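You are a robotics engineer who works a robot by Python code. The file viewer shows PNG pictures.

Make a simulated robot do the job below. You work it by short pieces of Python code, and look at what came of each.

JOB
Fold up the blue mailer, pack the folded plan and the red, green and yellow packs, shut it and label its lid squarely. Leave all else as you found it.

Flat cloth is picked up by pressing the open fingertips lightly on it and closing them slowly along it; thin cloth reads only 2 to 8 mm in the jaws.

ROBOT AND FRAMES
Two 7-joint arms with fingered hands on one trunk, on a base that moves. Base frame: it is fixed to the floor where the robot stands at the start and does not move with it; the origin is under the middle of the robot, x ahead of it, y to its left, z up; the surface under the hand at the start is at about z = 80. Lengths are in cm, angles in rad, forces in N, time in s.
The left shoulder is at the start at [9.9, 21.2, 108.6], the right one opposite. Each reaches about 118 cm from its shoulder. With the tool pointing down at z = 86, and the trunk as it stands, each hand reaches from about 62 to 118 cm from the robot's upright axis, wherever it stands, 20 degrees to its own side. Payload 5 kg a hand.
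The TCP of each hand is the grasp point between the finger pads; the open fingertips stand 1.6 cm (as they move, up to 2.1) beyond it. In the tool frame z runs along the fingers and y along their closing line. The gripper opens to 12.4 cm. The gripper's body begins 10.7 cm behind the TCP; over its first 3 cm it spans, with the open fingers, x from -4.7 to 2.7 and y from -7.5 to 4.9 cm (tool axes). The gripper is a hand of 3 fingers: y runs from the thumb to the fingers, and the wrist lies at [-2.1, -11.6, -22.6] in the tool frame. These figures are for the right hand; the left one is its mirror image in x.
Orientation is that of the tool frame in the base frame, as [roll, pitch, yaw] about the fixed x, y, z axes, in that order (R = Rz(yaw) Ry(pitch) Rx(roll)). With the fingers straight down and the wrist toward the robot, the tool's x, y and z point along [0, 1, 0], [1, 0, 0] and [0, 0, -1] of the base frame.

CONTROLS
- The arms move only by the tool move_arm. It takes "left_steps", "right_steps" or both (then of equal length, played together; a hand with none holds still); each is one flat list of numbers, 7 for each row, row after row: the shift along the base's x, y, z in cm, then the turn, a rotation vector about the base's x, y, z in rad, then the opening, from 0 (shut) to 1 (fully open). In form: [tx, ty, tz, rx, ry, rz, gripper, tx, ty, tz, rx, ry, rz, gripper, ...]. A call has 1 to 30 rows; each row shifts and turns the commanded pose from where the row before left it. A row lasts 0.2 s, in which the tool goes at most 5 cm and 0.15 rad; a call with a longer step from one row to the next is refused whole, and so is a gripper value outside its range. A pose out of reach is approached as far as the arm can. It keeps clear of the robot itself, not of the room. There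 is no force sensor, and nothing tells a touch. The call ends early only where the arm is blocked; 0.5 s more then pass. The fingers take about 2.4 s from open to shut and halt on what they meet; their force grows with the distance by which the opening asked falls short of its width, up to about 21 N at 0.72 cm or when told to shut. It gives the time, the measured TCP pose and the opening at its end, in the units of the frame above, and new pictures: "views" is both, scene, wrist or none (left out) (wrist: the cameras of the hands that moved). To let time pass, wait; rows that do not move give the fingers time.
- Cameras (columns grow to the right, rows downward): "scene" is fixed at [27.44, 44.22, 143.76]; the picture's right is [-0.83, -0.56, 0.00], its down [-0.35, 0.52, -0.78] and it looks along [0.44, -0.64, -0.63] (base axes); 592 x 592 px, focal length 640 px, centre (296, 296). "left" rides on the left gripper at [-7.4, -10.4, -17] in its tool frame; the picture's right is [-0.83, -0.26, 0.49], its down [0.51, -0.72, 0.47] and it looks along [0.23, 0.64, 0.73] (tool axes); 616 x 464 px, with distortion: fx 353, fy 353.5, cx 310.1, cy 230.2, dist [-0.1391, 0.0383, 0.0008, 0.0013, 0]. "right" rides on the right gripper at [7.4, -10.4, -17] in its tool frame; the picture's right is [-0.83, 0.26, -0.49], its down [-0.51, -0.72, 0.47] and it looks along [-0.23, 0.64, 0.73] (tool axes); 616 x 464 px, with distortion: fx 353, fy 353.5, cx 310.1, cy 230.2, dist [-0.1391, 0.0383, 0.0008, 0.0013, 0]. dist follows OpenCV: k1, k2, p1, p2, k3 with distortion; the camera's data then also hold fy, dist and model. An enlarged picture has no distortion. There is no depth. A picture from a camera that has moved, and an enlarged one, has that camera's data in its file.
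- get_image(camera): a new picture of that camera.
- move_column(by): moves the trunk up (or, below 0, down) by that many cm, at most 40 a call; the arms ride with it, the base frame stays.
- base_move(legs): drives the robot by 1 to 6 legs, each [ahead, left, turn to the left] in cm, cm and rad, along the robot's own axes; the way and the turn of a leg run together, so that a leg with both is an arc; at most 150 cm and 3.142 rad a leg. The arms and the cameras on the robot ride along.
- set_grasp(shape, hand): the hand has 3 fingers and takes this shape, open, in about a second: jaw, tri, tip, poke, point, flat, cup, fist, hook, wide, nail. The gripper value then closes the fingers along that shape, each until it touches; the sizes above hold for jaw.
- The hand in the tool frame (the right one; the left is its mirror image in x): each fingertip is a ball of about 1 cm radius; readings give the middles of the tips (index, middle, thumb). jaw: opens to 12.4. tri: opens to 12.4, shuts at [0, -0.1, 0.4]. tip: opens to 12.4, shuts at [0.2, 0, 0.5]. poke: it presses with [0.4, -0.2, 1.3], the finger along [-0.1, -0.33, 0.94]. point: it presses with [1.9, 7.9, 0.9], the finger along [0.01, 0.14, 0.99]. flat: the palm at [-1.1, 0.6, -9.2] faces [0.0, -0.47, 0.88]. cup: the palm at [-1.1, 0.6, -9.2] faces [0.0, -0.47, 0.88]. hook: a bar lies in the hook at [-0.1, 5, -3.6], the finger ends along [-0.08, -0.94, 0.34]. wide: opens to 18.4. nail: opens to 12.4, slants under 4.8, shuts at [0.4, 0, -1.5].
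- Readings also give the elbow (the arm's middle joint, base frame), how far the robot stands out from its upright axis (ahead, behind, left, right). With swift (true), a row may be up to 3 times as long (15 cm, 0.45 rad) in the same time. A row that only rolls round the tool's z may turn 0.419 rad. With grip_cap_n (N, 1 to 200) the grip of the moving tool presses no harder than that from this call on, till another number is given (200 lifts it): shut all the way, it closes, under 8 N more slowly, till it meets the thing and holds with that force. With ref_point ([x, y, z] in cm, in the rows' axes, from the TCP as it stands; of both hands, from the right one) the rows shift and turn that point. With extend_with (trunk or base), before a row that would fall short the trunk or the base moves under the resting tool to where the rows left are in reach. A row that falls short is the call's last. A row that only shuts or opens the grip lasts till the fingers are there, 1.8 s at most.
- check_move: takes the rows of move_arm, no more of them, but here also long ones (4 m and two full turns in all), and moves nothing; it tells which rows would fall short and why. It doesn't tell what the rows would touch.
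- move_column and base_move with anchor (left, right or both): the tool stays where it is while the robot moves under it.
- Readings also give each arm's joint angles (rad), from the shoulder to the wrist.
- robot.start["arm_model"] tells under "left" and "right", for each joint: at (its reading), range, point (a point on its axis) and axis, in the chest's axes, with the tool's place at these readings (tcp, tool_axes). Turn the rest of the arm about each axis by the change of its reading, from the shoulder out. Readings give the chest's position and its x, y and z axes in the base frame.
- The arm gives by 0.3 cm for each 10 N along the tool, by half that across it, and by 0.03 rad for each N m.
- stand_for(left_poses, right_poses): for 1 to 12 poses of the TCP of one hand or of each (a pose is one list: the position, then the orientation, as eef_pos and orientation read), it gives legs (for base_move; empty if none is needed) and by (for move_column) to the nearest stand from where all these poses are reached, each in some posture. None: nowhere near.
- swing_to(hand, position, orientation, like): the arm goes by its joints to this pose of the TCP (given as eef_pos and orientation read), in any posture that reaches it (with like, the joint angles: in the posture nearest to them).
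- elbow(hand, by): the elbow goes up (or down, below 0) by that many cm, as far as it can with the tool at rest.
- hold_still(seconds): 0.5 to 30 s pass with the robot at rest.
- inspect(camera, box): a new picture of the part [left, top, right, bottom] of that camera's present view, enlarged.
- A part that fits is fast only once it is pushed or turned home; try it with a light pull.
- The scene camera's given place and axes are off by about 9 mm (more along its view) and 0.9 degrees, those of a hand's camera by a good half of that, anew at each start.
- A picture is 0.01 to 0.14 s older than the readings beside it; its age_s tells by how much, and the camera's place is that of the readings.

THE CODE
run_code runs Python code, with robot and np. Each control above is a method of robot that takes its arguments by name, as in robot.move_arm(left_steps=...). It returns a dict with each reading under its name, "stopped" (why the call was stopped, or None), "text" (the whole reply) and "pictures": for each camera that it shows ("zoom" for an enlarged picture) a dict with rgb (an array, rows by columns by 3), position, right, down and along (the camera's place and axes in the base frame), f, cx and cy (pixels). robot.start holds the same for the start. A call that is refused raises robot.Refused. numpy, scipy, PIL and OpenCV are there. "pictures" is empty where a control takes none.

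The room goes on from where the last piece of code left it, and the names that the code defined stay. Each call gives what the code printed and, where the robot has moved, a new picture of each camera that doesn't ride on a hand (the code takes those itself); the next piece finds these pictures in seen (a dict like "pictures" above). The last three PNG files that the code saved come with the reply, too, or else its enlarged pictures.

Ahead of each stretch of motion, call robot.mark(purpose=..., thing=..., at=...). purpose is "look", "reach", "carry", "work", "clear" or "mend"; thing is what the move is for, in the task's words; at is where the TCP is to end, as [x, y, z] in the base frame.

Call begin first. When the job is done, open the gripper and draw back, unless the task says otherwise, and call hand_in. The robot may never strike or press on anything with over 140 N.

Request:
begin()

```text
The code runs in /workdir/runs/start0.
time_s: 0.0
left_eef_pos: [80.12, 19.24, 100.7]
left_orientation: [3.139, -0.001, 1.571]
left_finger_gap: 12.36
left_shape: jaw
left_fingertips: [[-0.85, 7.13, 0.39], [1.59, 7.08, 0.46], [0.0, -7.22, 0.18]]
left_joint angles: [1.703, 0.543, -0.511, 1.871, 0.716, -1.932, 0.632]
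left_elbow: [48.31, 44.37, 91.28]
right_eef_pos: [67.79, -41.28, 98.07]
right_orientation: [3.14, 0.0, 1.57]
right_finger_gap: 12.38
right_shape: jaw
right_fingertips: [[0.89, 7.15, 0.41], [-1.58, 7.3, 0.51], [0.07, -7.15, 0.16]]
right_joint angles: [0.452, 2.089, 0.147, 2.082, 1.541, -0.763, 0.787]
right_elbow: [17.59, -62.7, 131.91]
trunk travel left (down, up): [-27.5, 28.8]
robot x, y, heading: [0.01, -0.04, -0.001]
stands out: [89.7, 29.7, 53.7, 72.1]
chest position: [8.2, 0.03, 109.81]
chest axes: [[0.8074, 0.0, -0.59], [0.0, 1.0, 0.0], [0.59, 0.0, 0.8074]]
at 0 s; pictures: scene
```

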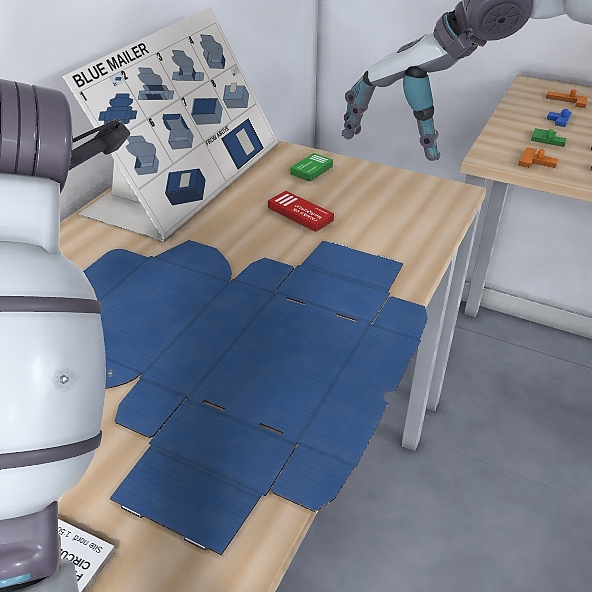

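```python
from PIL import Image
import json
print({k:(v if k!='pictures' else list(v)) for k,v in robot.start.items() if k!='text'})
def save(p,name):
    Image.fromarray(p['rgb']).save(name)
r=robot.get_image(camera='left'); save(r['pictures']['left'],'l.png'); L0=r['pictures']['left']
r=robot.get_image(camera='right'); save(r['pictures']['right'],'r.png'); R0=r['pictures']['right']
r=robot.inspect(camera='scene',box=[55,0,285,240]); save(r['pictures']['zoom'],'z.png')
print({k:v for k,v in r['pictures']['zoom'].items() if k!='rgb'}, r['pictures']['zoom']['rgb'].shape)
print({k:v for k,v in L0.items() if k!='rgb'})
```

```text
{'stopped': None, 'time_s': 0.0, 'left_eef_pos': [80.12, 19.24, 100.7], 'left_orientation': [3.139, -0.001, 1.571], 'left_finger_gap': 12.36, 'left_shape': 'jaw', 'left_fingertips': [[-0.85, 7.13, 0.39], [1.59, 7.08, 0.46], [0.0, -7.22, 0.18]], 'left_joint angles': [1.703, 0.543, -0.511, 1.871, 0.716, -1.932, 0.632], 'left_elbow': [48.31, 44.37, 91.28], 'right_eef_pos': [67.79, -41.28, 98.07], 'right_orientation': [3.14, 0.0, 1.57], 'right_finger_gap': 12.38, 'right_shape': 'jaw', 'right_fingertips': [[0.89, 7.15, 0.41], [-1.58, 7.3, 0.51], [0.07, -7.15, 0.16]], 'right_joint angles': [0.452, 2.089, 0.147, 2.082, 1.541, -0.763, 0.787], 'right_elbow': [17.59, -62.7, 131.91], 'trunk travel left (down, up)': [-27.5, 28.8], 'robot x, y, heading': [0.01, -0.04, -0.001], 'stands out': [89.7, 29.7, 53.7, 72.1], 'chest position': [8.2, 0.03, 109.81], 'chest axes': [[0.8074, 0.0, -0.59], [0.0, 1.0, 0.0], [0.59, 0.0, 0.8074]], 'pictures': ['scene', 'right', 'left'], 'arm_model': {'left': {'at': [1.70309, 0.54367, -0.51121, 1.87029, 0.71489, -1.93295, 0.63251], 'range': [[-1.15192, 2.96706], [-0.40143, 2.56563], [-2.56563, 2.56563], [0.03491, 2.51327], [-2.86234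, 2.86234], [-2.00713, 2.00713], [-3.00197, 3.00197]], 'point': [[2.0, 12.79, 0.0], [2.0, 21.17, 0.0], [14.18, 28.6, 1.62], [43.07, 44.41, 8.63], [44.42, 37.93, 21.62], [40.8, 21.34, 46.38], [46.06, 21.34, 44.79]], 'axis': [[0.0, -1.0, 0.0], [-0.132, 0.0, 0.9912], [-0.8484, -0.5172, -0.113], [0.5117, -0.7464, -0.4254], [0.1207, 0.5527, -0.8246], [-0.1712, -0.8066, -0.5657], [-0.9571, 0.0001, 0.2896]], 'slides': [False, False, False, False, False, False, False], 'tcp': [63.45, 19.2, 35.01], 'tool_axes': [[0.0, 1.0, -0.0001], [0.8073, 0.0, 0.5901], [0.5901, -0.0001, -0.8073]]}, 'right': {'at': [0.45221, 2.08933, 0.14731, 2.08288, 1.54043, -0.76288, 0.78697], 'range': [[-1.15192, 2.96706], [-0.40143, 2.56563], [-2.56563, 2.56563], [0.03491, 2.51327], [-2.86234, 2.86234], [-2.00713, 2.00713], [-3.00197, 3.00197]], 'point': [[2.0, -12.8, 0.0], [2.0, -21.17, 0.0], [-1.11, -33.64, 6.4], [-5.36, -62.47, 23.29], [7.2, -58.15, 29.29], [32.22, -43.46, 37.05], [37.48, -43.46, 35.46]], 'axis': [[0.0, -1.0, 0.0], [-0.8995, 0.0, -0.4369], [-0.2165, -0.8686, 0.4458], [-0.5074, 0.4902, 0.7087], [0.8332, 0.489, 0.2582], [0.2044, -0.7062, 0.6778], [0.9573, -0.0003, -0.2891]], 'slides': [False, False, False, False, False, False, False], 'tcp': [54.88, -41.33, 25.69], 'tool_axes': [[0.0004, 1.0, 0.0003], [0.807, -0.0005, 0.5906], [0.5906, 0.0, -0.807]]}}}
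{'position': array([ 27.44,  44.22, 143.76]), 'right': array([-0.8285, -0.56  ,  0.    ]), 'down': array([-0.3525,  0.5216, -0.777 ]), 'along': array([ 0.4351, -0.6437, -0.6295]), 'f': 1577.5, 'cx': 606.8, 'cy': 730.1, 'age_s': 0.037} (592, 592, 3)
{'position': array([ 69.87,  11.92, 117.78]), 'right': array([-0.2613, -0.8302, -0.4924]), 'down': array([-0.7211,  0.5069, -0.4721]), 'along': array([ 0.6416,  0.2318, -0.7312]), 'f': 353.0, 'cx': 310.1, 'cy': 230.2, 'fy': 353.5, 'dist': array([-0.1391,  0.0383,  0.0008,  0.0013,  0.    ]), 'model': 'radial', 'age_s': 0.045}
at 0 s; pictures: l.png, r.png, z.png
```

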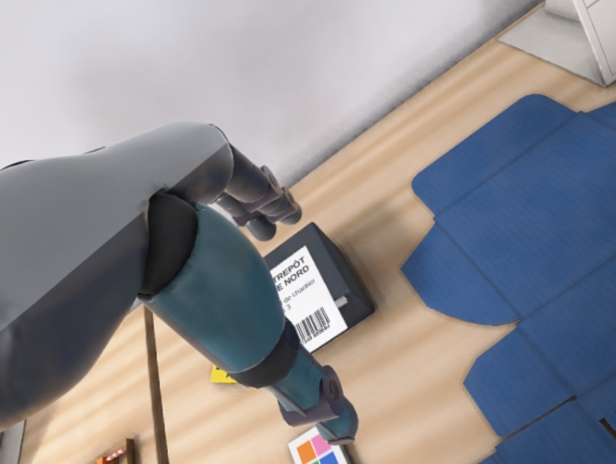

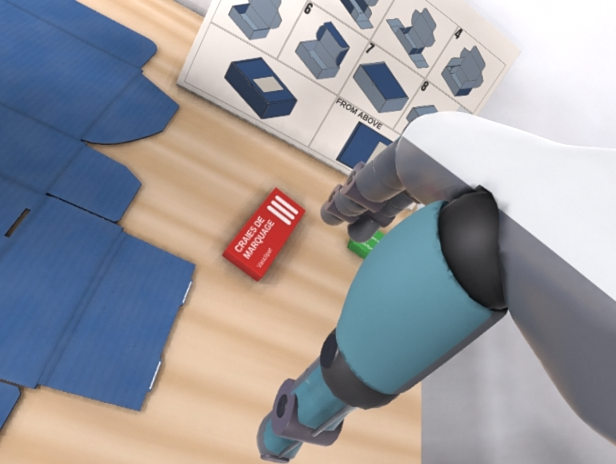

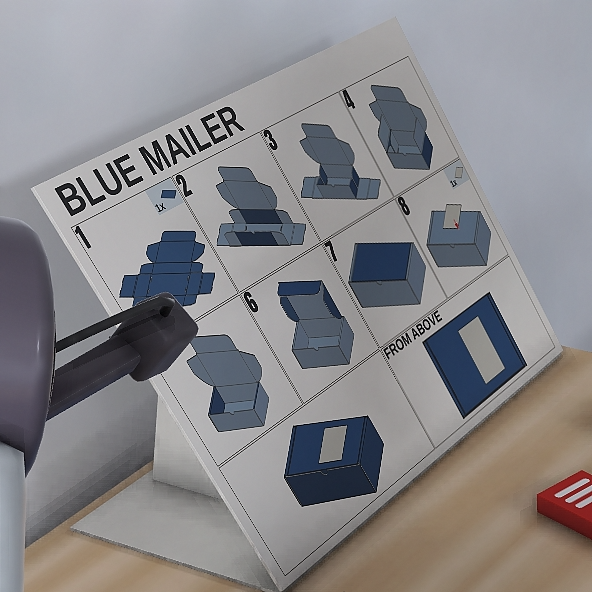

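```python
def zoom(cam,box,name=None):
    p=robot.inspect(camera=cam,box=box)['pictures']['zoom']
    if name: save(p,name)
    return p
a=zoom('scene',[90,55,185,150]); b=zoom('scene',[160,20,255,115]); c=zoom('scene',[115,105,210,200]); d=zoom('scene',[190,85,285,180])
Image.fromarray(np.hstack([a['rgb'],b['rgb']])).save('a.png')
Image.fromarray(np.hstack([c['rgb'],d['rgb']])).save('b.png')
```

```text
at 0 s; pictures: a.png, b.png
```

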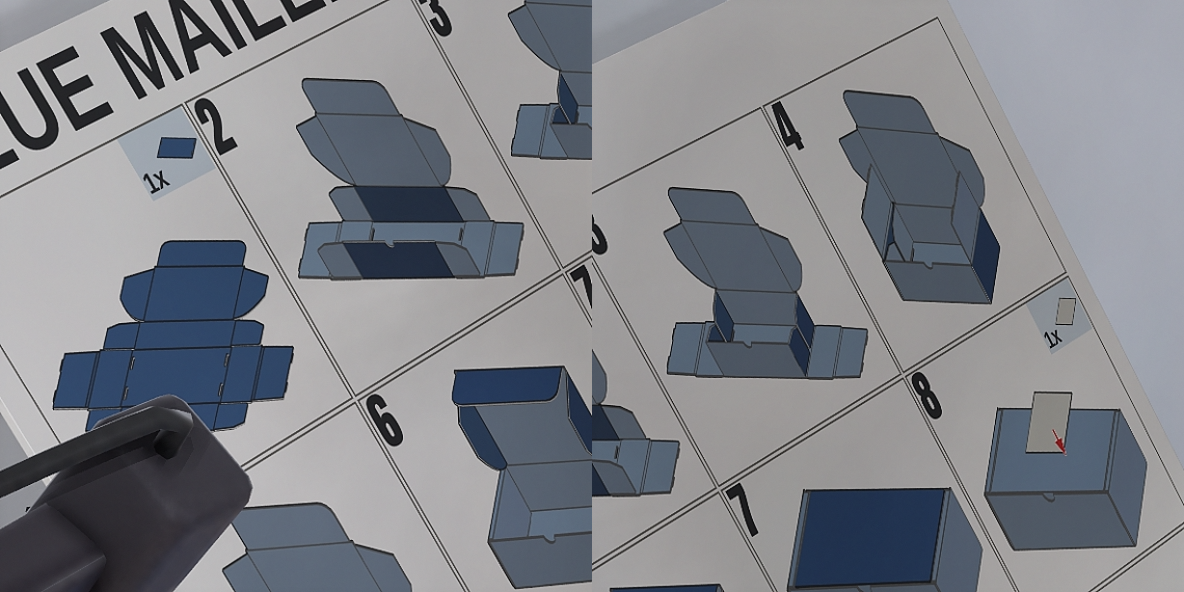

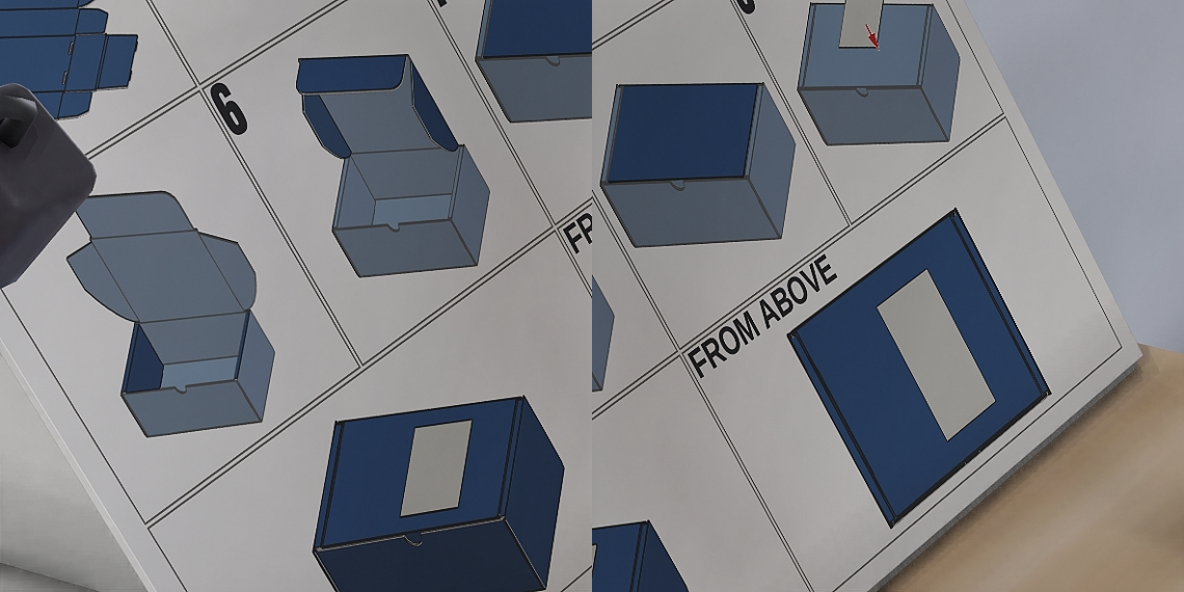

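```python
import cv2
from PIL import ImageDraw
def proj(p,P):
    P=np.asarray(P,float); d=P-np.asarray(p['position'])
    x=d@np.asarray(p['right']); y=d@np.asarray(p['down']); z=d@np.asarray(p['along'])
    z=np.where(z<1e-3,1e-3,z)
    u=x/z; v=y/z
    if 'dist' in p and p.get('dist') is not None:
        k1,k2,p1,p2,k3=p['dist']; r2=u*u+v*v
        f=1+k1*r2+k2*r2*r2+k3*r2**3
        u,v=u*f+2*p1*u*v+p2*(r2+2*u*u), v*f+p1*(r2+2*v*v)+2*p2*u*v
    return np.stack([p['f']*u+p['cx'], p.get('fy',p['f'])*v+p['cy']],-1)
def ray(p,uv):
    u=(uv[0]-p['cx'])/p['f']; v=(uv[1]-p['cy'])/p.get('fy',p['f'])
    if p.get('dist') is not None:
        K=np.eye(3); o=cv2.undistortPointsIter(np.array([[[u,v]]],float),K,np.array(p['dist'],float),None,None,(3,100,1e-9)); u,v=o[0,0]
    d=u*np.asarray(p['right'])+v*np.asarray(p['down'])+np.asarray(p['along'])
    return np.asarray(p['position'],float), d/np.linalg.norm(d)
def onz(p,uv,z):
    o,d=ray(p,uv); return o+d*(z-o[2])/d[2]
def tri(obs):
    A=np.zeros((3,3)); b=np.zeros(3)
    rs=[ray(p,uv) for p,uv in obs]
    for o,d in rs:
        M=np.eye(3)-np.outer(d,d); A+=M; b+=M@o
    X=np.linalg.solve(A,b)
    return X,[float(np.linalg.norm(np.cross(X-o,d))) for o,d in rs]
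def ortho(p,z,xr,yr,s=8,grid=5,name=None):
    # image: up = +x, left = +y
    xs=xr[1]-(np.arange(int((xr[1]-xr[0])*s)))/s; ys=yr[1]-(np.arange(int((yr[1]-yr[0])*s)))/s
    X,Y=np.meshgrid(xs,ys,indexing='ij'); P=np.stack([X,Y,np.full_like(X,z)],-1)
    uv=proj(p,P).astype(np.float32)
    im=cv2.remap(p['rgb'],uv[...,0],uv[...,1],cv2.INTER_CUBIC)
    I=Image.fromarray(im); D=ImageDraw.Draw(I,'RGBA')
    if grid:
        for x in np.arange(np.ceil(xr[0]/grid)*grid,xr[1],grid):
            D.line([(0,(xr[1]-x)*s),(I.size[0],(xr[1]-x)*s)],fill=(255,255,0,70)); D.text((2,(xr[1]-x)*s-11),'%g'%x,fill=(255,0,0,255))
        for y in np.arange(np.ceil(yr[0]/grid)*grid,yr[1],grid):
            D.line([((yr[1]-y)*s,0),((yr[1]-y)*s,I.size[1])],fill=(255,255,0,70)); D.text(((yr[1]-y)*s+2,2),'%g'%y,fill=(255,0,0,255))
    if name: I.save(name)
    return I
S0=robot.get_image(camera='scene')['pictures']['scene']
ortho(S0,80,(35,120),(-70,55),8,name='a.png')
ortho(L0,80,(35,120),(-70,55),8,name='b.png')
ortho(R0,80,(35,120),(-70,55),8,name='c.png')
```

```text
at 0 s; pictures: a.png, b.png, c.png
```

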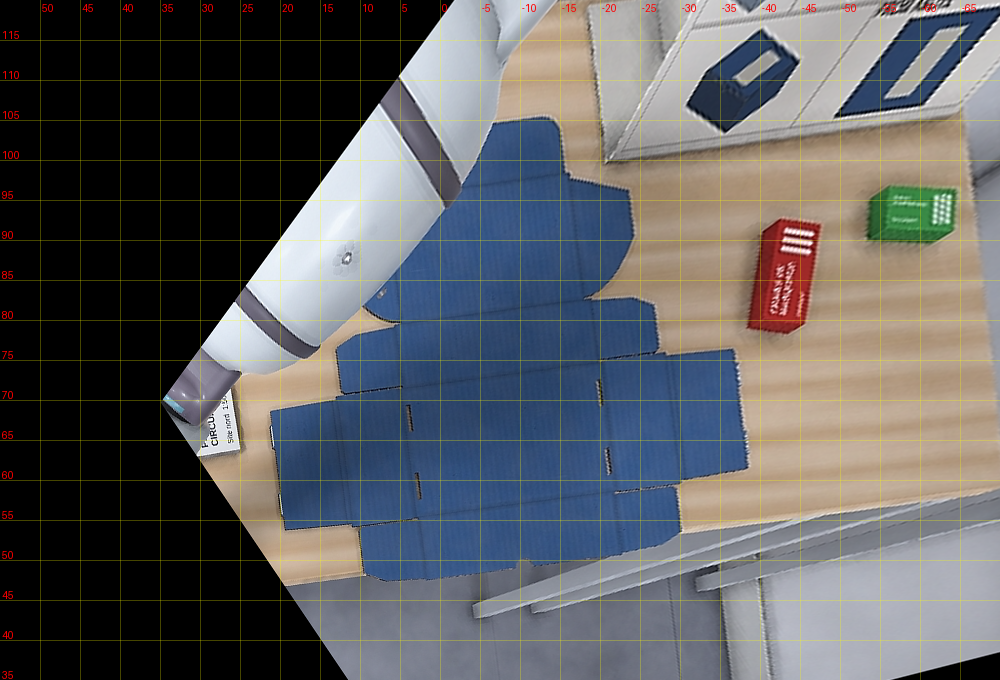

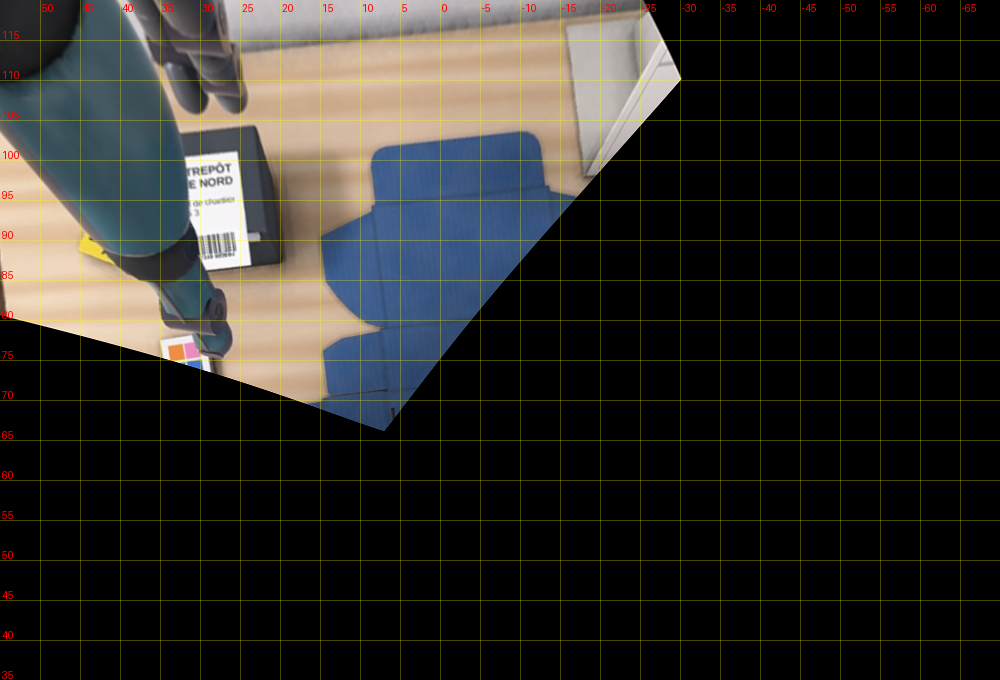

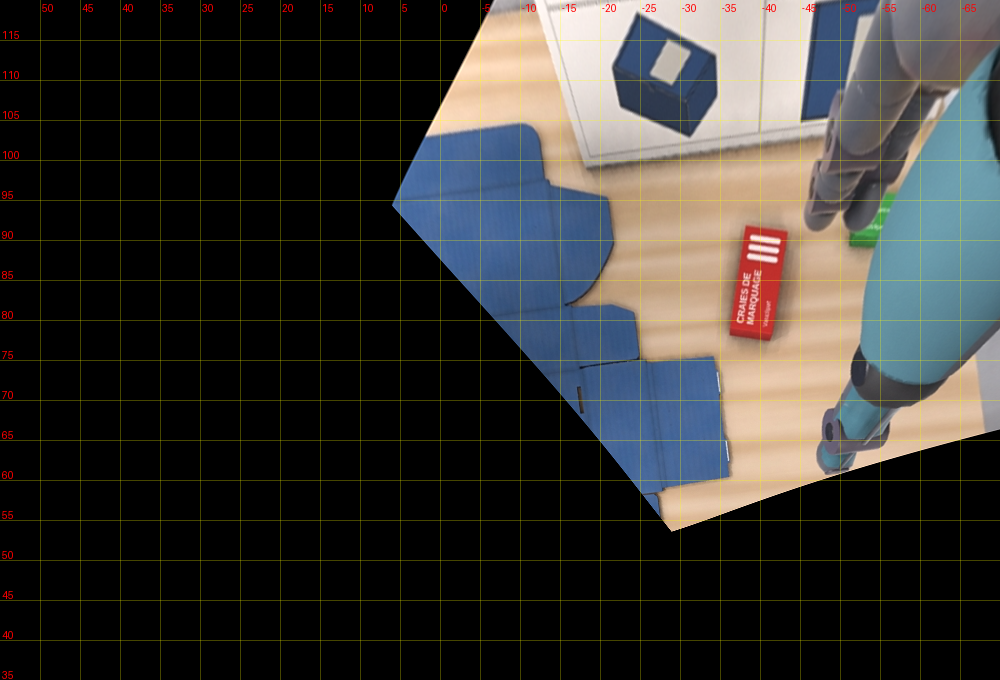

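```python
Za=zoom('scene',[90,380,310,600-8],'a.png')
Zb=zoom('scene',[240,330,440,530],'b.png')
Zc=zoom('scene',[240,200,440,400],'c.png')
```

```text
at 0 s; pictures: a.png, b.png, c.png
```

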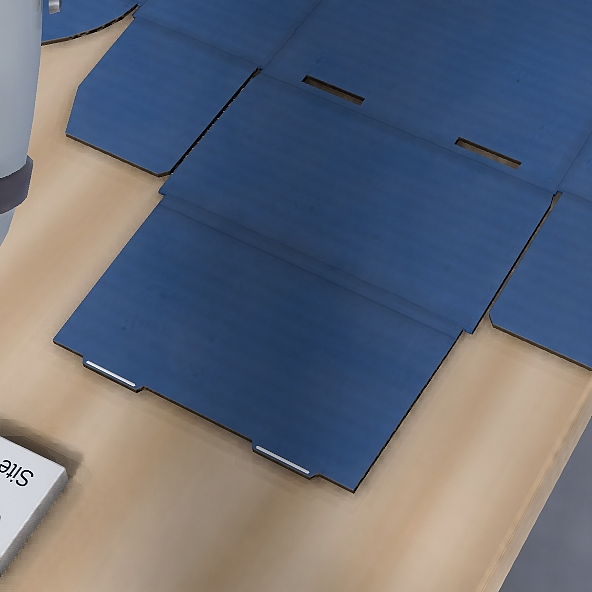

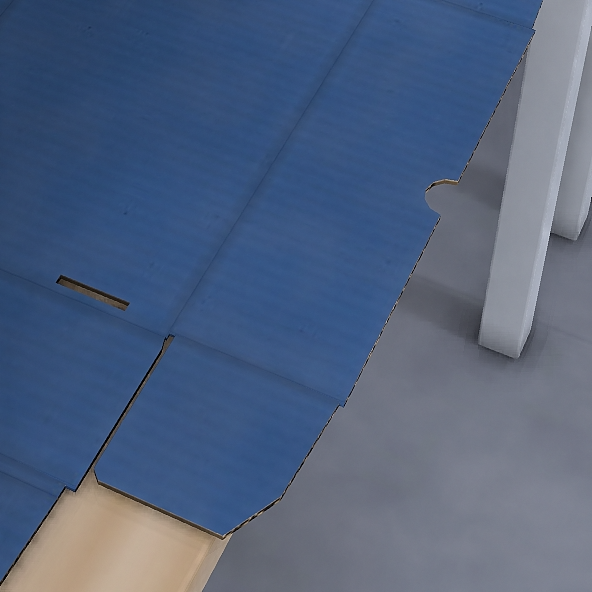

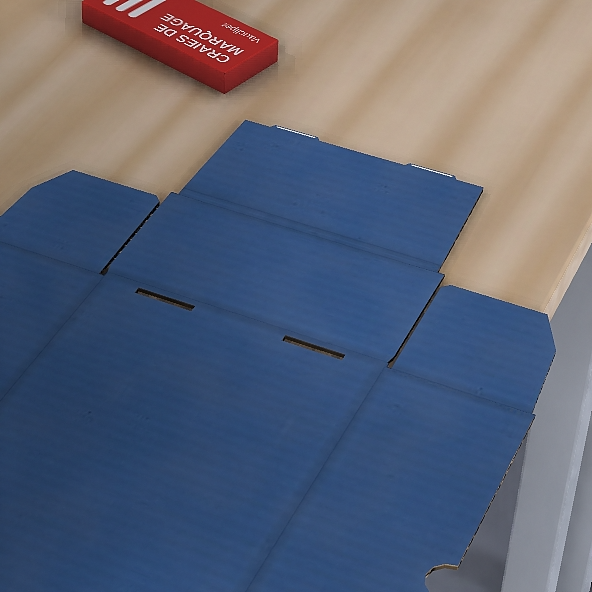

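```python
Ra=zoom('right',[0,190,230,420],'a.png')
Rb=zoom('right',[0,0,230,230],'b.png')
La=zoom('left',[386,70,616,300],'c.png')
print(Ra['rgb'].shape,Ra['f'],Ra['cx'],Ra['cy'])
```

```text
(462, 616, 3) 627.1 636.0 79.9
at 0 s; pictures: a.png, b.png, c.png
```

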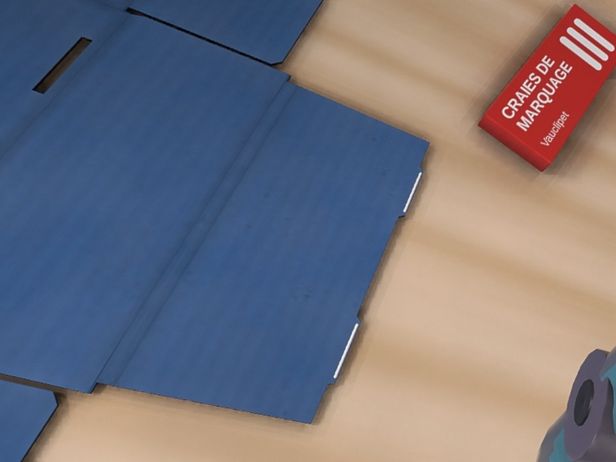

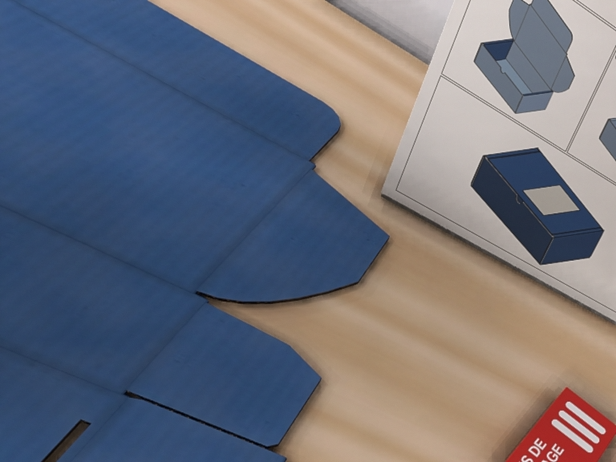

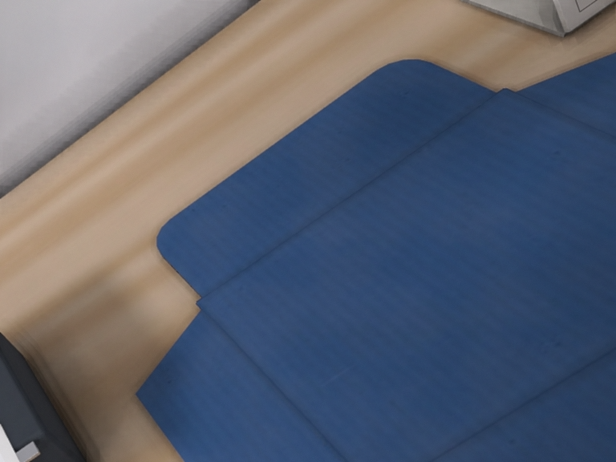

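```python
Lb=zoom('left',[386,234,616,464],'a.png')
Lc=zoom('left',[190,200,410,464],'b.png')
Ld=zoom('left',[0,290,240,464],'c.png')
```

```text
at 0 s; pictures: a.png, b.png, c.png
```

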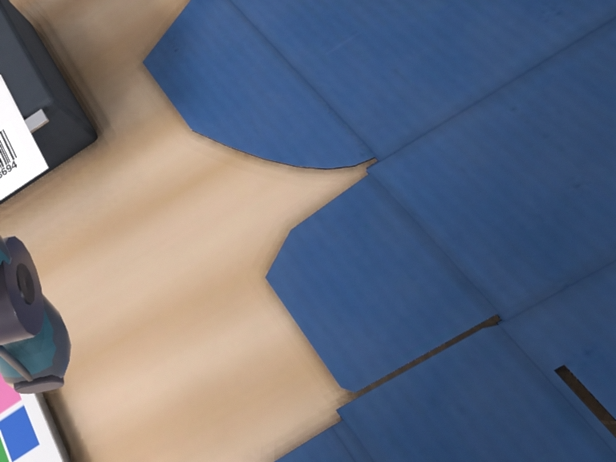

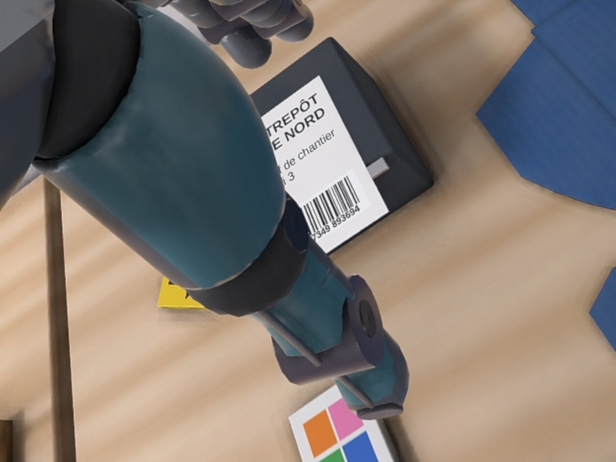

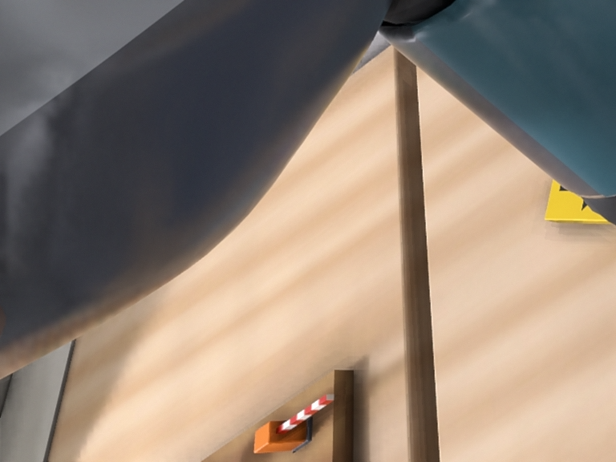

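```python
from scipy.spatial.transform import Rotation as Rot
def Rm(o): return Rot.from_euler('xyz',o).as_matrix()
def tips(r,h): return np.array(r[h+'_eef_pos'])+np.array(r[h+'_fingertips'])@Rm(r[h+'_orientation']).T
def overlay(p,pts,rad=None,col=(255,0,0),name=None,lines=None):
    I=Image.fromarray(p['rgb'].copy()); D=ImageDraw.Draw(I)
    for P in pts:
        uv=proj(p,P); z=(np.array(P)-p['position'])@p['along']
        rr=3 if rad is None else rad*p['f']/z
        D.ellipse([uv[0]-rr,uv[1]-rr,uv[0]+rr,uv[1]+rr],outline=col)
    for ln in (lines or []):
        uv=proj(p,np.array(ln)); D.line([tuple(x) for x in uv],fill=(255,255,0))
    if name: I.save(name)
    return I
st=robot.start
Zf=zoom('scene',[330,60,450,180]); overlay(Zf,tips(st,'right'),1.0,name='a.png')
Rf=zoom('right',[230,150,450,464]); overlay(Rf,tips(st,'right'),1.0,name='b.png')
overlay(Lc,tips(st,'left'),1.0,name='c.png')
print(proj(Zf,tips(st,'right')),proj(Rf,tips(st,'right')),proj(Lc,tips(st,'left')))
```

```text
[[ 75.54670635 404.89862455]
 [109.16490671 379.57433092]
 [484.80135266 502.33136688]] [[287.26452991  93.94535547]
 [324.01012236 116.405051  ]
 [213.97221775 393.65584378]] [[296.79510345  27.17553471]
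 [253.52133028  56.66961126]
 [384.96902702 393.57046522]]
at 0 s; pictures: a.png, b.png, c.png
```

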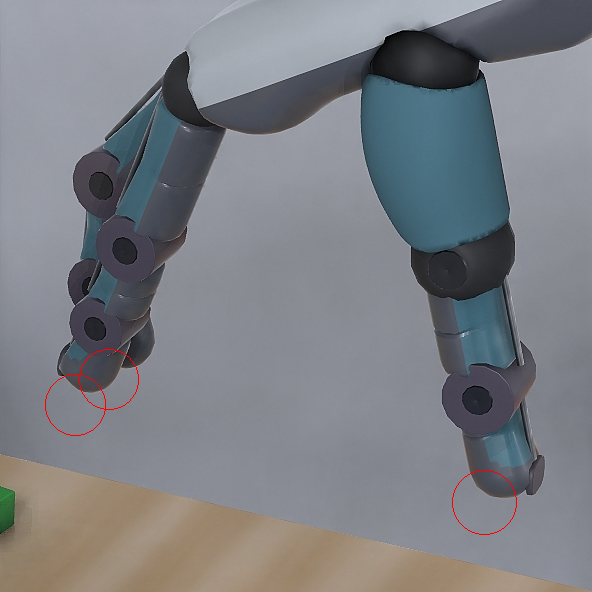

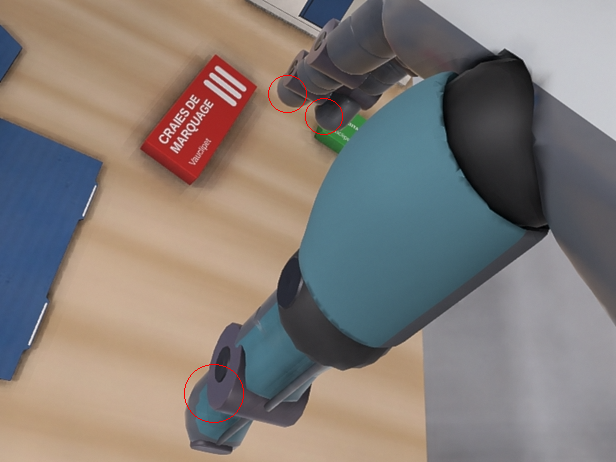

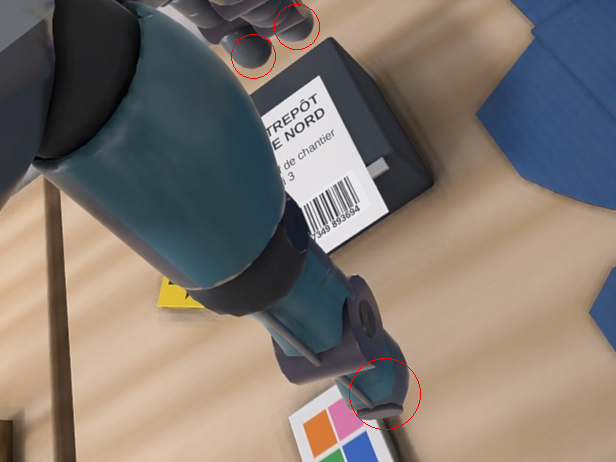

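```python
from scipy.optimize import least_squares
CAL={'scene':np.zeros(6),'left':np.zeros(6),'right':np.zeros(6)}
def corr(p,cam,cal=None):
    d=(cal or CAL)[cam]; M=np.stack([p['right'],p['down'],p['along']],1).astype(float)
    U,_,Vt=np.linalg.svd(M); M=U@Vt
    q=dict(p); q['position']=np.array(p['position'])+M@d[:3]; M2=M@Rot.from_rotvec(d[3:]).as_matrix()
    q['right'],q['down'],q['along']=M2[:,0],M2[:,1],M2[:,2]; return q
OBS=[] # (pic,cam,name,uv,sigma)
def add(p,cam,d,s=1.5):
    for k,uv in d.items(): OBS.append((p,cam,k,np.array(uv,float),s))
add(Za,'scene',dict(bBL=(260,70),sBL1=(307,76),sBL2=(365,97),sFL1=(460,138),sFL2=(522,162),bFL=(557,193),oLB=(159,191),oLF=(472,333),iLB=(54,341),iLF=(355,490),eBL2=(66,133),eBL1=(78,87),eBL3=(160,175)))
add(Zb,'scene',dict(bFL=(170,336),fL=(345,405),fR=(534,31),eFL3=(98,484),eFL2=(223,536),eFL1=(282,496)))
add(Zc,'scene',dict(bBR=(104,273),bFR=(390,366),sBRo1=(139,289),sBRo2=(195,305),sFRo1=(286,336),sFRo2=(345,353),oRB=(171,192),oRF=(445,274),iRB=(246,120),iRF=(483,187),eBR2=(73,170),eBR1=(33,187),eBR3=(156,194),eFR3=(448,285),eFR2=(548,313),eFR1=(555,350),fR=(535,414),red3=(222,75),red4=(278,41)))
add(Ra,'right',dict(bBR=(127,10),sBRo1=(92,41),sBRo2=(43,93),oRB=(291,74),oRF=(91,392),iRB=(430,143),iRF=(311,423),red3=(486,116),red4=(548,165)))
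add(Rb,'right',dict(bBR=(126,394),eBR1=(289,345),eBR2=(321,378),eBR3=(279,445),hR=(197,292),lR=(315,165),dR1=(388,237),dR2=(358,282),board=(383,195)))
add(La,'left',dict(lL=(197,301),lR=(505,88),dL1=(136,394),board=(563,36)))
add(Lb,'left',dict(dL1=(143,62),dL2=(192,130),hL=(377,160),eBL1=(290,231),eBL2=(265,276),eBL3=(343,389),bBL=(499,319),oLB=(337,409),sBL1=(564,365)))
Zd=zoom('scene',[80,200,300,420],'a.png')
```

```text
at 0 s; pictures: a.png
```

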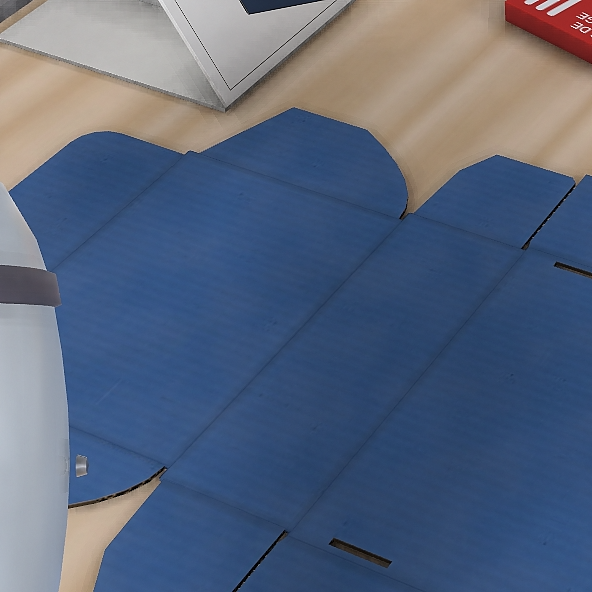

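```python
add(Zd,'scene',dict(board=(226,109),lR=(190,151),dR1=(295,107),dR2=(367,129),hR=(400,218),hL=(166,467),bBL=(287,532),bBR=(524,248),eBR1=(463,169),eBR2=(497,155),eBL1=(106,550)))
CTRL=[] # (pic,cam,P,uv,sigma)
for P,uv in zip(tips(st,'right'),[(93,363),(126,340),(507,468)]): CTRL.append((Zf,'scene',P,np.array(uv,float),4))
for P,uv,s in zip(tips(st,'right'),[(294,91),(332,112),(210,418)],[3,3,10]): CTRL.append((Rf,'right',P,np.array(uv,float),s))
for P,uv,s in zip(tips(st,'left'),[(294,22),(252,49),(380,388)],[3,3,10]): CTRL.append((Lc,'left',P,np.array(uv,float),s))
def bundle(zprior={},verbose=True):
    names=sorted({o[2] for o in OBS})
    X0=[]
    for n in names:
        o=[o for o in OBS if o[2]==n][0]; X0.append(onz(corr(o[0],o[1]),o[3],80.5))
    cams=['scene','left','right']
    sig={'scene':[.55,.55,.8,.01,.01,.01],'left':[.3,.3,.45,.006,.006,.006],'right':[.3,.3,.45,.006,.006,.006]}
    idx={n:i for i,n in enumerate(names)}
    def f(x):
        cal={c:x[6*i:6*i+6] for i,c in enumerate(cams)}; X=x[19:].reshape(-1,3); zb=x[18]; res=[]; cache={}
        def cp(p,c):
            if id(p) not in cache: cache[id(p)]=corr(p,c,cal)
            return cache[id(p)]
        for p,c,n,uv,s in OBS: res+=list((proj(cp(p,c),X[idx[n]])-uv)/s)
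        for p,c,P,uv,s in CTRL: res+=list((proj(cp(p,c),P)-uv)/s)
        for c in cams: res+=list(cal[c]/sig[c])
        res.append((zb-80.3)/0.7)
        for n in names:
            if n in zprior: res.append((X[idx[n],2]-zb-zprior[n])/0.05)
            else: res.append((X[idx[n],2]-zb)/5)
        return np.array(res)
    x0=np.r_[np.concatenate([CAL[c] for c in cams]),80.3,np.ravel(X0)]
    s=least_squares(f,x0,loss='soft_l1',f_scale=2)
    for i,c in enumerate(cams): CAL[c]=s.x[6*i:6*i+6]
    X=s.x[19:].reshape(-1,3)
    if verbose:
        print('cost',s.cost,'zb',s.x[18]); 
        for c in cams: print(c,CAL[c].round(4))
        for n in names: print(n,X[idx[n]].round(2),len({o[1] for o in OBS if o[2]==n}))
    return {n:X[idx[n]] for n in names}
zp={n:0 for n in ['bBL','bFL','bBR','bFR','sBL1','sBL2','sFL1','sFL2','sBRo1','sBRo2','sFRo1','sFRo2']}
PT=bundle(zp)
```

```text
cost 14.138778939296776 zb 80.05960440228246
scene [-0.5545 -0.0307  0.0431 -0.0125  0.0007 -0.0028]
left [ 0.0398  0.173  -0.3877 -0.0007  0.0035 -0.0132]
right [-1.524e-01  6.840e-02  9.479e-01 -5.000e-04 -3.500e-03 -1.000e-03]
bBL [70.92  6.24 80.06] 2
bBR [ 74.03 -17.96  80.06] 2
bFL [54.87  4.18 80.06] 1
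bFR [ 57.93 -20.07  80.06] 1
board [ 98.41 -18.73  79.88] 3
dL1 [90.07 14.69 80.06] 1
dL2 [84.49 13.99 80.06] 1
dR1 [ 94.65 -21.27  80.08] 2
dR2 [ 89.26 -22.03  80.04] 2
eBL1 [77.33 12.02 80.13] 2
eBL2 [75.89 14.26 79.98] 2
eBL3 [70.48 13.58 80.03] 2
eBR1 [ 81.65 -21.89  80.16] 2
eBR2 [ 80.84 -24.49  80.03] 2
eBR3 [ 75.6  -25.24  80.07] 2
eFL1 [47.14  7.95 80.06] 1
eFL2 [48.08 10.64 80.06] 1
eFL3 [53.25 11.47 80.06] 1
eFR1 [ 51.61 -25.84  80.06] 1
eFR2 [ 53.15 -28.27  80.06] 1
eFR3 [ 58.48 -27.37  80.06] 1
fL [47.21  3.02 80.06] 1
fR [ 50.4  -20.93  80.06] 1
hL [78.78  6.45 80.15] 2
hR [ 81.83 -16.11  80.01] 2
iLB [68.05 22.35 80.06] 1
iLF [53.45 20.38 80.06] 1
iRB [ 75.45 -34.29  80.01] 2
iRF [ 60.84 -36.14  80.08] 2
lL [94.1   8.23 80.06] 1
lR [ 96.98 -14.08  79.99] 3
oLB [69.88 14.25 80.02] 2
oLF [53.8  12.2  80.06] 1
oRB [ 75.16 -25.96  80.01] 2
oRF [ 59.08 -28.08  80.06] 2
red3 [ 78.4  -36.3   80.93] 2
red4 [ 77.35 -41.    81.22] 2
sBL1 [68.78  5.27 80.06] 2
sBL2 [65.62  4.72 80.06] 1
sBRo1 [ 71.76 -18.    80.05] 2
sBRo2 [ 68.54 -18.42  80.08] 2
sFL1 [60.39  4.15 80.06] 1
sFL2 [57.19  3.67 80.06] 1
sFRo1 [ 63.41 -19.09  80.06] 1
sFRo2 [ 60.28 -19.65  80.06] 1
at 0 s; pictures: none, as the robot has not moved
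```

```python
C0=np.mean([PT[k] for k in ['bBL','bFL','bBR','bFR']],0)
vv=(PT['bBL']+PT['bFL']-PT['bBR']-PT['bFR'])[:2]; TH0=np.arctan2(-vv[0],vv[1]); print(C0,np.degrees(TH0))
def Rz(a): return Rot.from_rotvec([0,0,a]).as_matrix()
for k,P in PT.items(): print(k,((P-C0)@Rz(TH0)).round(2)[:2])
def ortho_l(p,z,ur,vr,s=12,grid=2,name=None,C=None,th=None):
    C=C0 if C is None else C; th=TH0 if th is None else th
    q=dict(p); R=Rz(th)
    q['position']=(np.array(p['position'])-np.r_[C[:2],0])@R
    for k in ['right','down','along']: q[k]=np.array(p[k])@R
    return ortho(q,z,ur,vr,s,grid,name)
ortho_l(corr(S0,'scene'),80.06,(-22,44),(-62,42),11,5,'a.png')
ortho_l(corr(L0,'left'),80.06,(-2,54),(-20,70),11,5,'b.png')
```

```text
[64.43537496 -6.90413616 80.05871646] 7.250722182084742
bBL [ 8.09 12.23]
bBR [  8.12 -12.18]
bFL [-8.09 12.2 ]
bFR [ -8.12 -12.24]
board [ 32.21 -16.02]
dL1 [28.16 18.19]
dL2 [22.53 18.2 ]
dR1 [ 28.16 -18.06]
dR2 [ 22.72 -18.14]
eBL1 [15.18 17.15]
eBL2 [14.03 19.55]
eBL3 [ 8.58 19.55]
eBR1 [ 15.18 -17.04]
eBR2 [ 14.06 -19.52]
eBR3 [  8.76 -19.6 ]
eFL1 [-15.29  16.92]
eFL2 [-14.01  19.47]
eFL3 [-8.78 19.64]
eFR1 [-15.11 -17.16]
eFR2 [-13.89 -19.77]
eFR3 [ -8.49 -19.55]
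fL [-15.84  12.02]
fR [-15.69 -12.14]
hL [15.91 11.43]
hR [ 16.09 -11.33]
iLB [ 7.28 28.56]
iLF [-7.45 28.45]
iRB [  7.47 -28.56]
iRF [ -7.26 -28.54]
lL [31.34 11.27]
lR [ 31.38 -11.23]
oLB [ 8.07 20.3 ]
oLF [-8.14 20.29]
oRB [  8.23 -20.26]
oRF [ -7.99 -20.33]
red3 [ 10.14 -30.92]
red4 [  8.51 -35.46]
sBL1 [ 5.84 11.53]
sBL2 [ 2.64 11.38]
sBRo1 [  5.87 -11.93]
sBRo2 [  2.62 -11.94]
sFL1 [-2.62 11.48]
sFL2 [-5.85 11.4 ]
sFRo1 [ -2.55 -11.96]
sFRo2 [ -5.73 -12.12]
at 0 s; pictures: a.png, b.png
```

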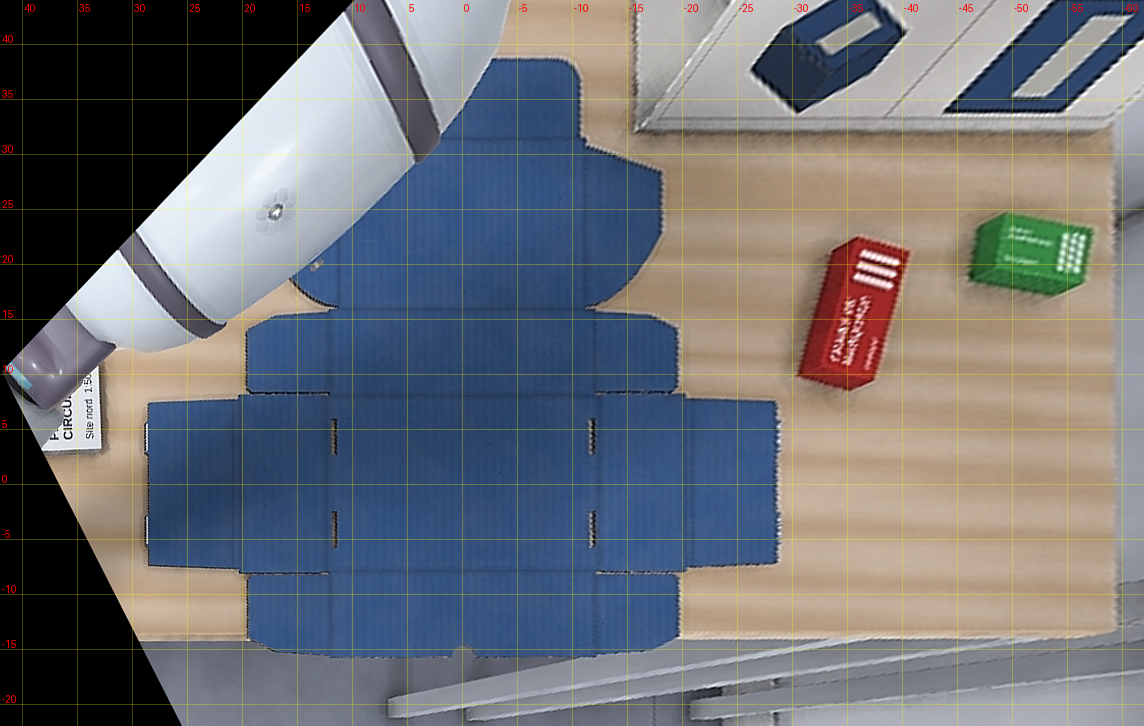

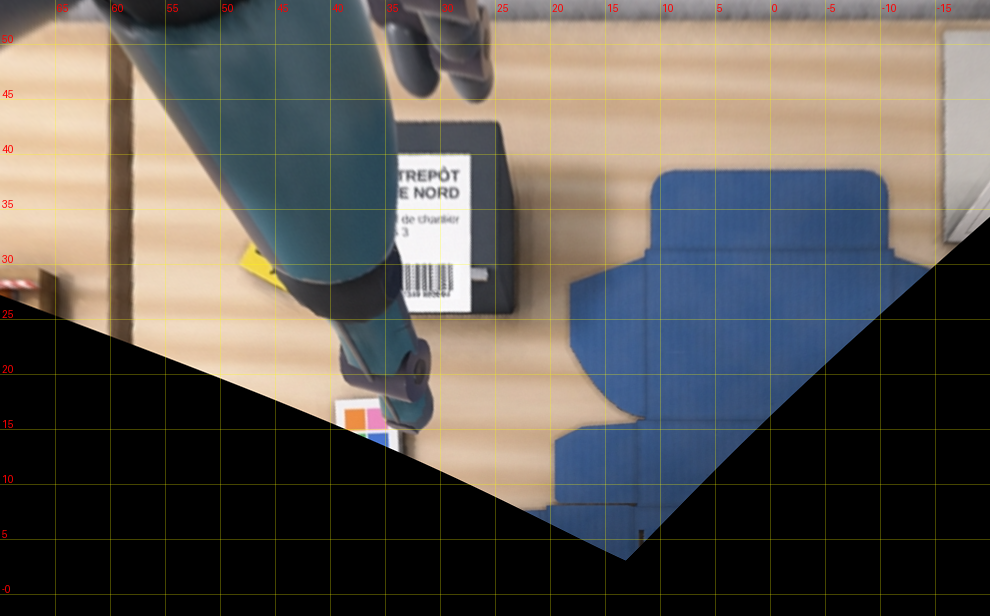

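```python
a=zoom('scene',[335,80,395,140]); b=zoom('scene',[395,105,455,165])
Image.fromarray(np.hstack([a['rgb'],b['rgb']])).save('a.png')
a=zoom('right',[240,385,345,464]); b=zoom('left',[280,375,385,454])
Image.fromarray(np.hstack([a['rgb'],b['rgb']])).save('b.png')
a=zoom('right',[305,160,410,240]); b=zoom('left',[215,165,320,245])
Image.fromarray(np.hstack([a['rgb'],b['rgb']])).save('c.png')
```

```text
at 0 s; pictures: a.png, b.png, c.png
```

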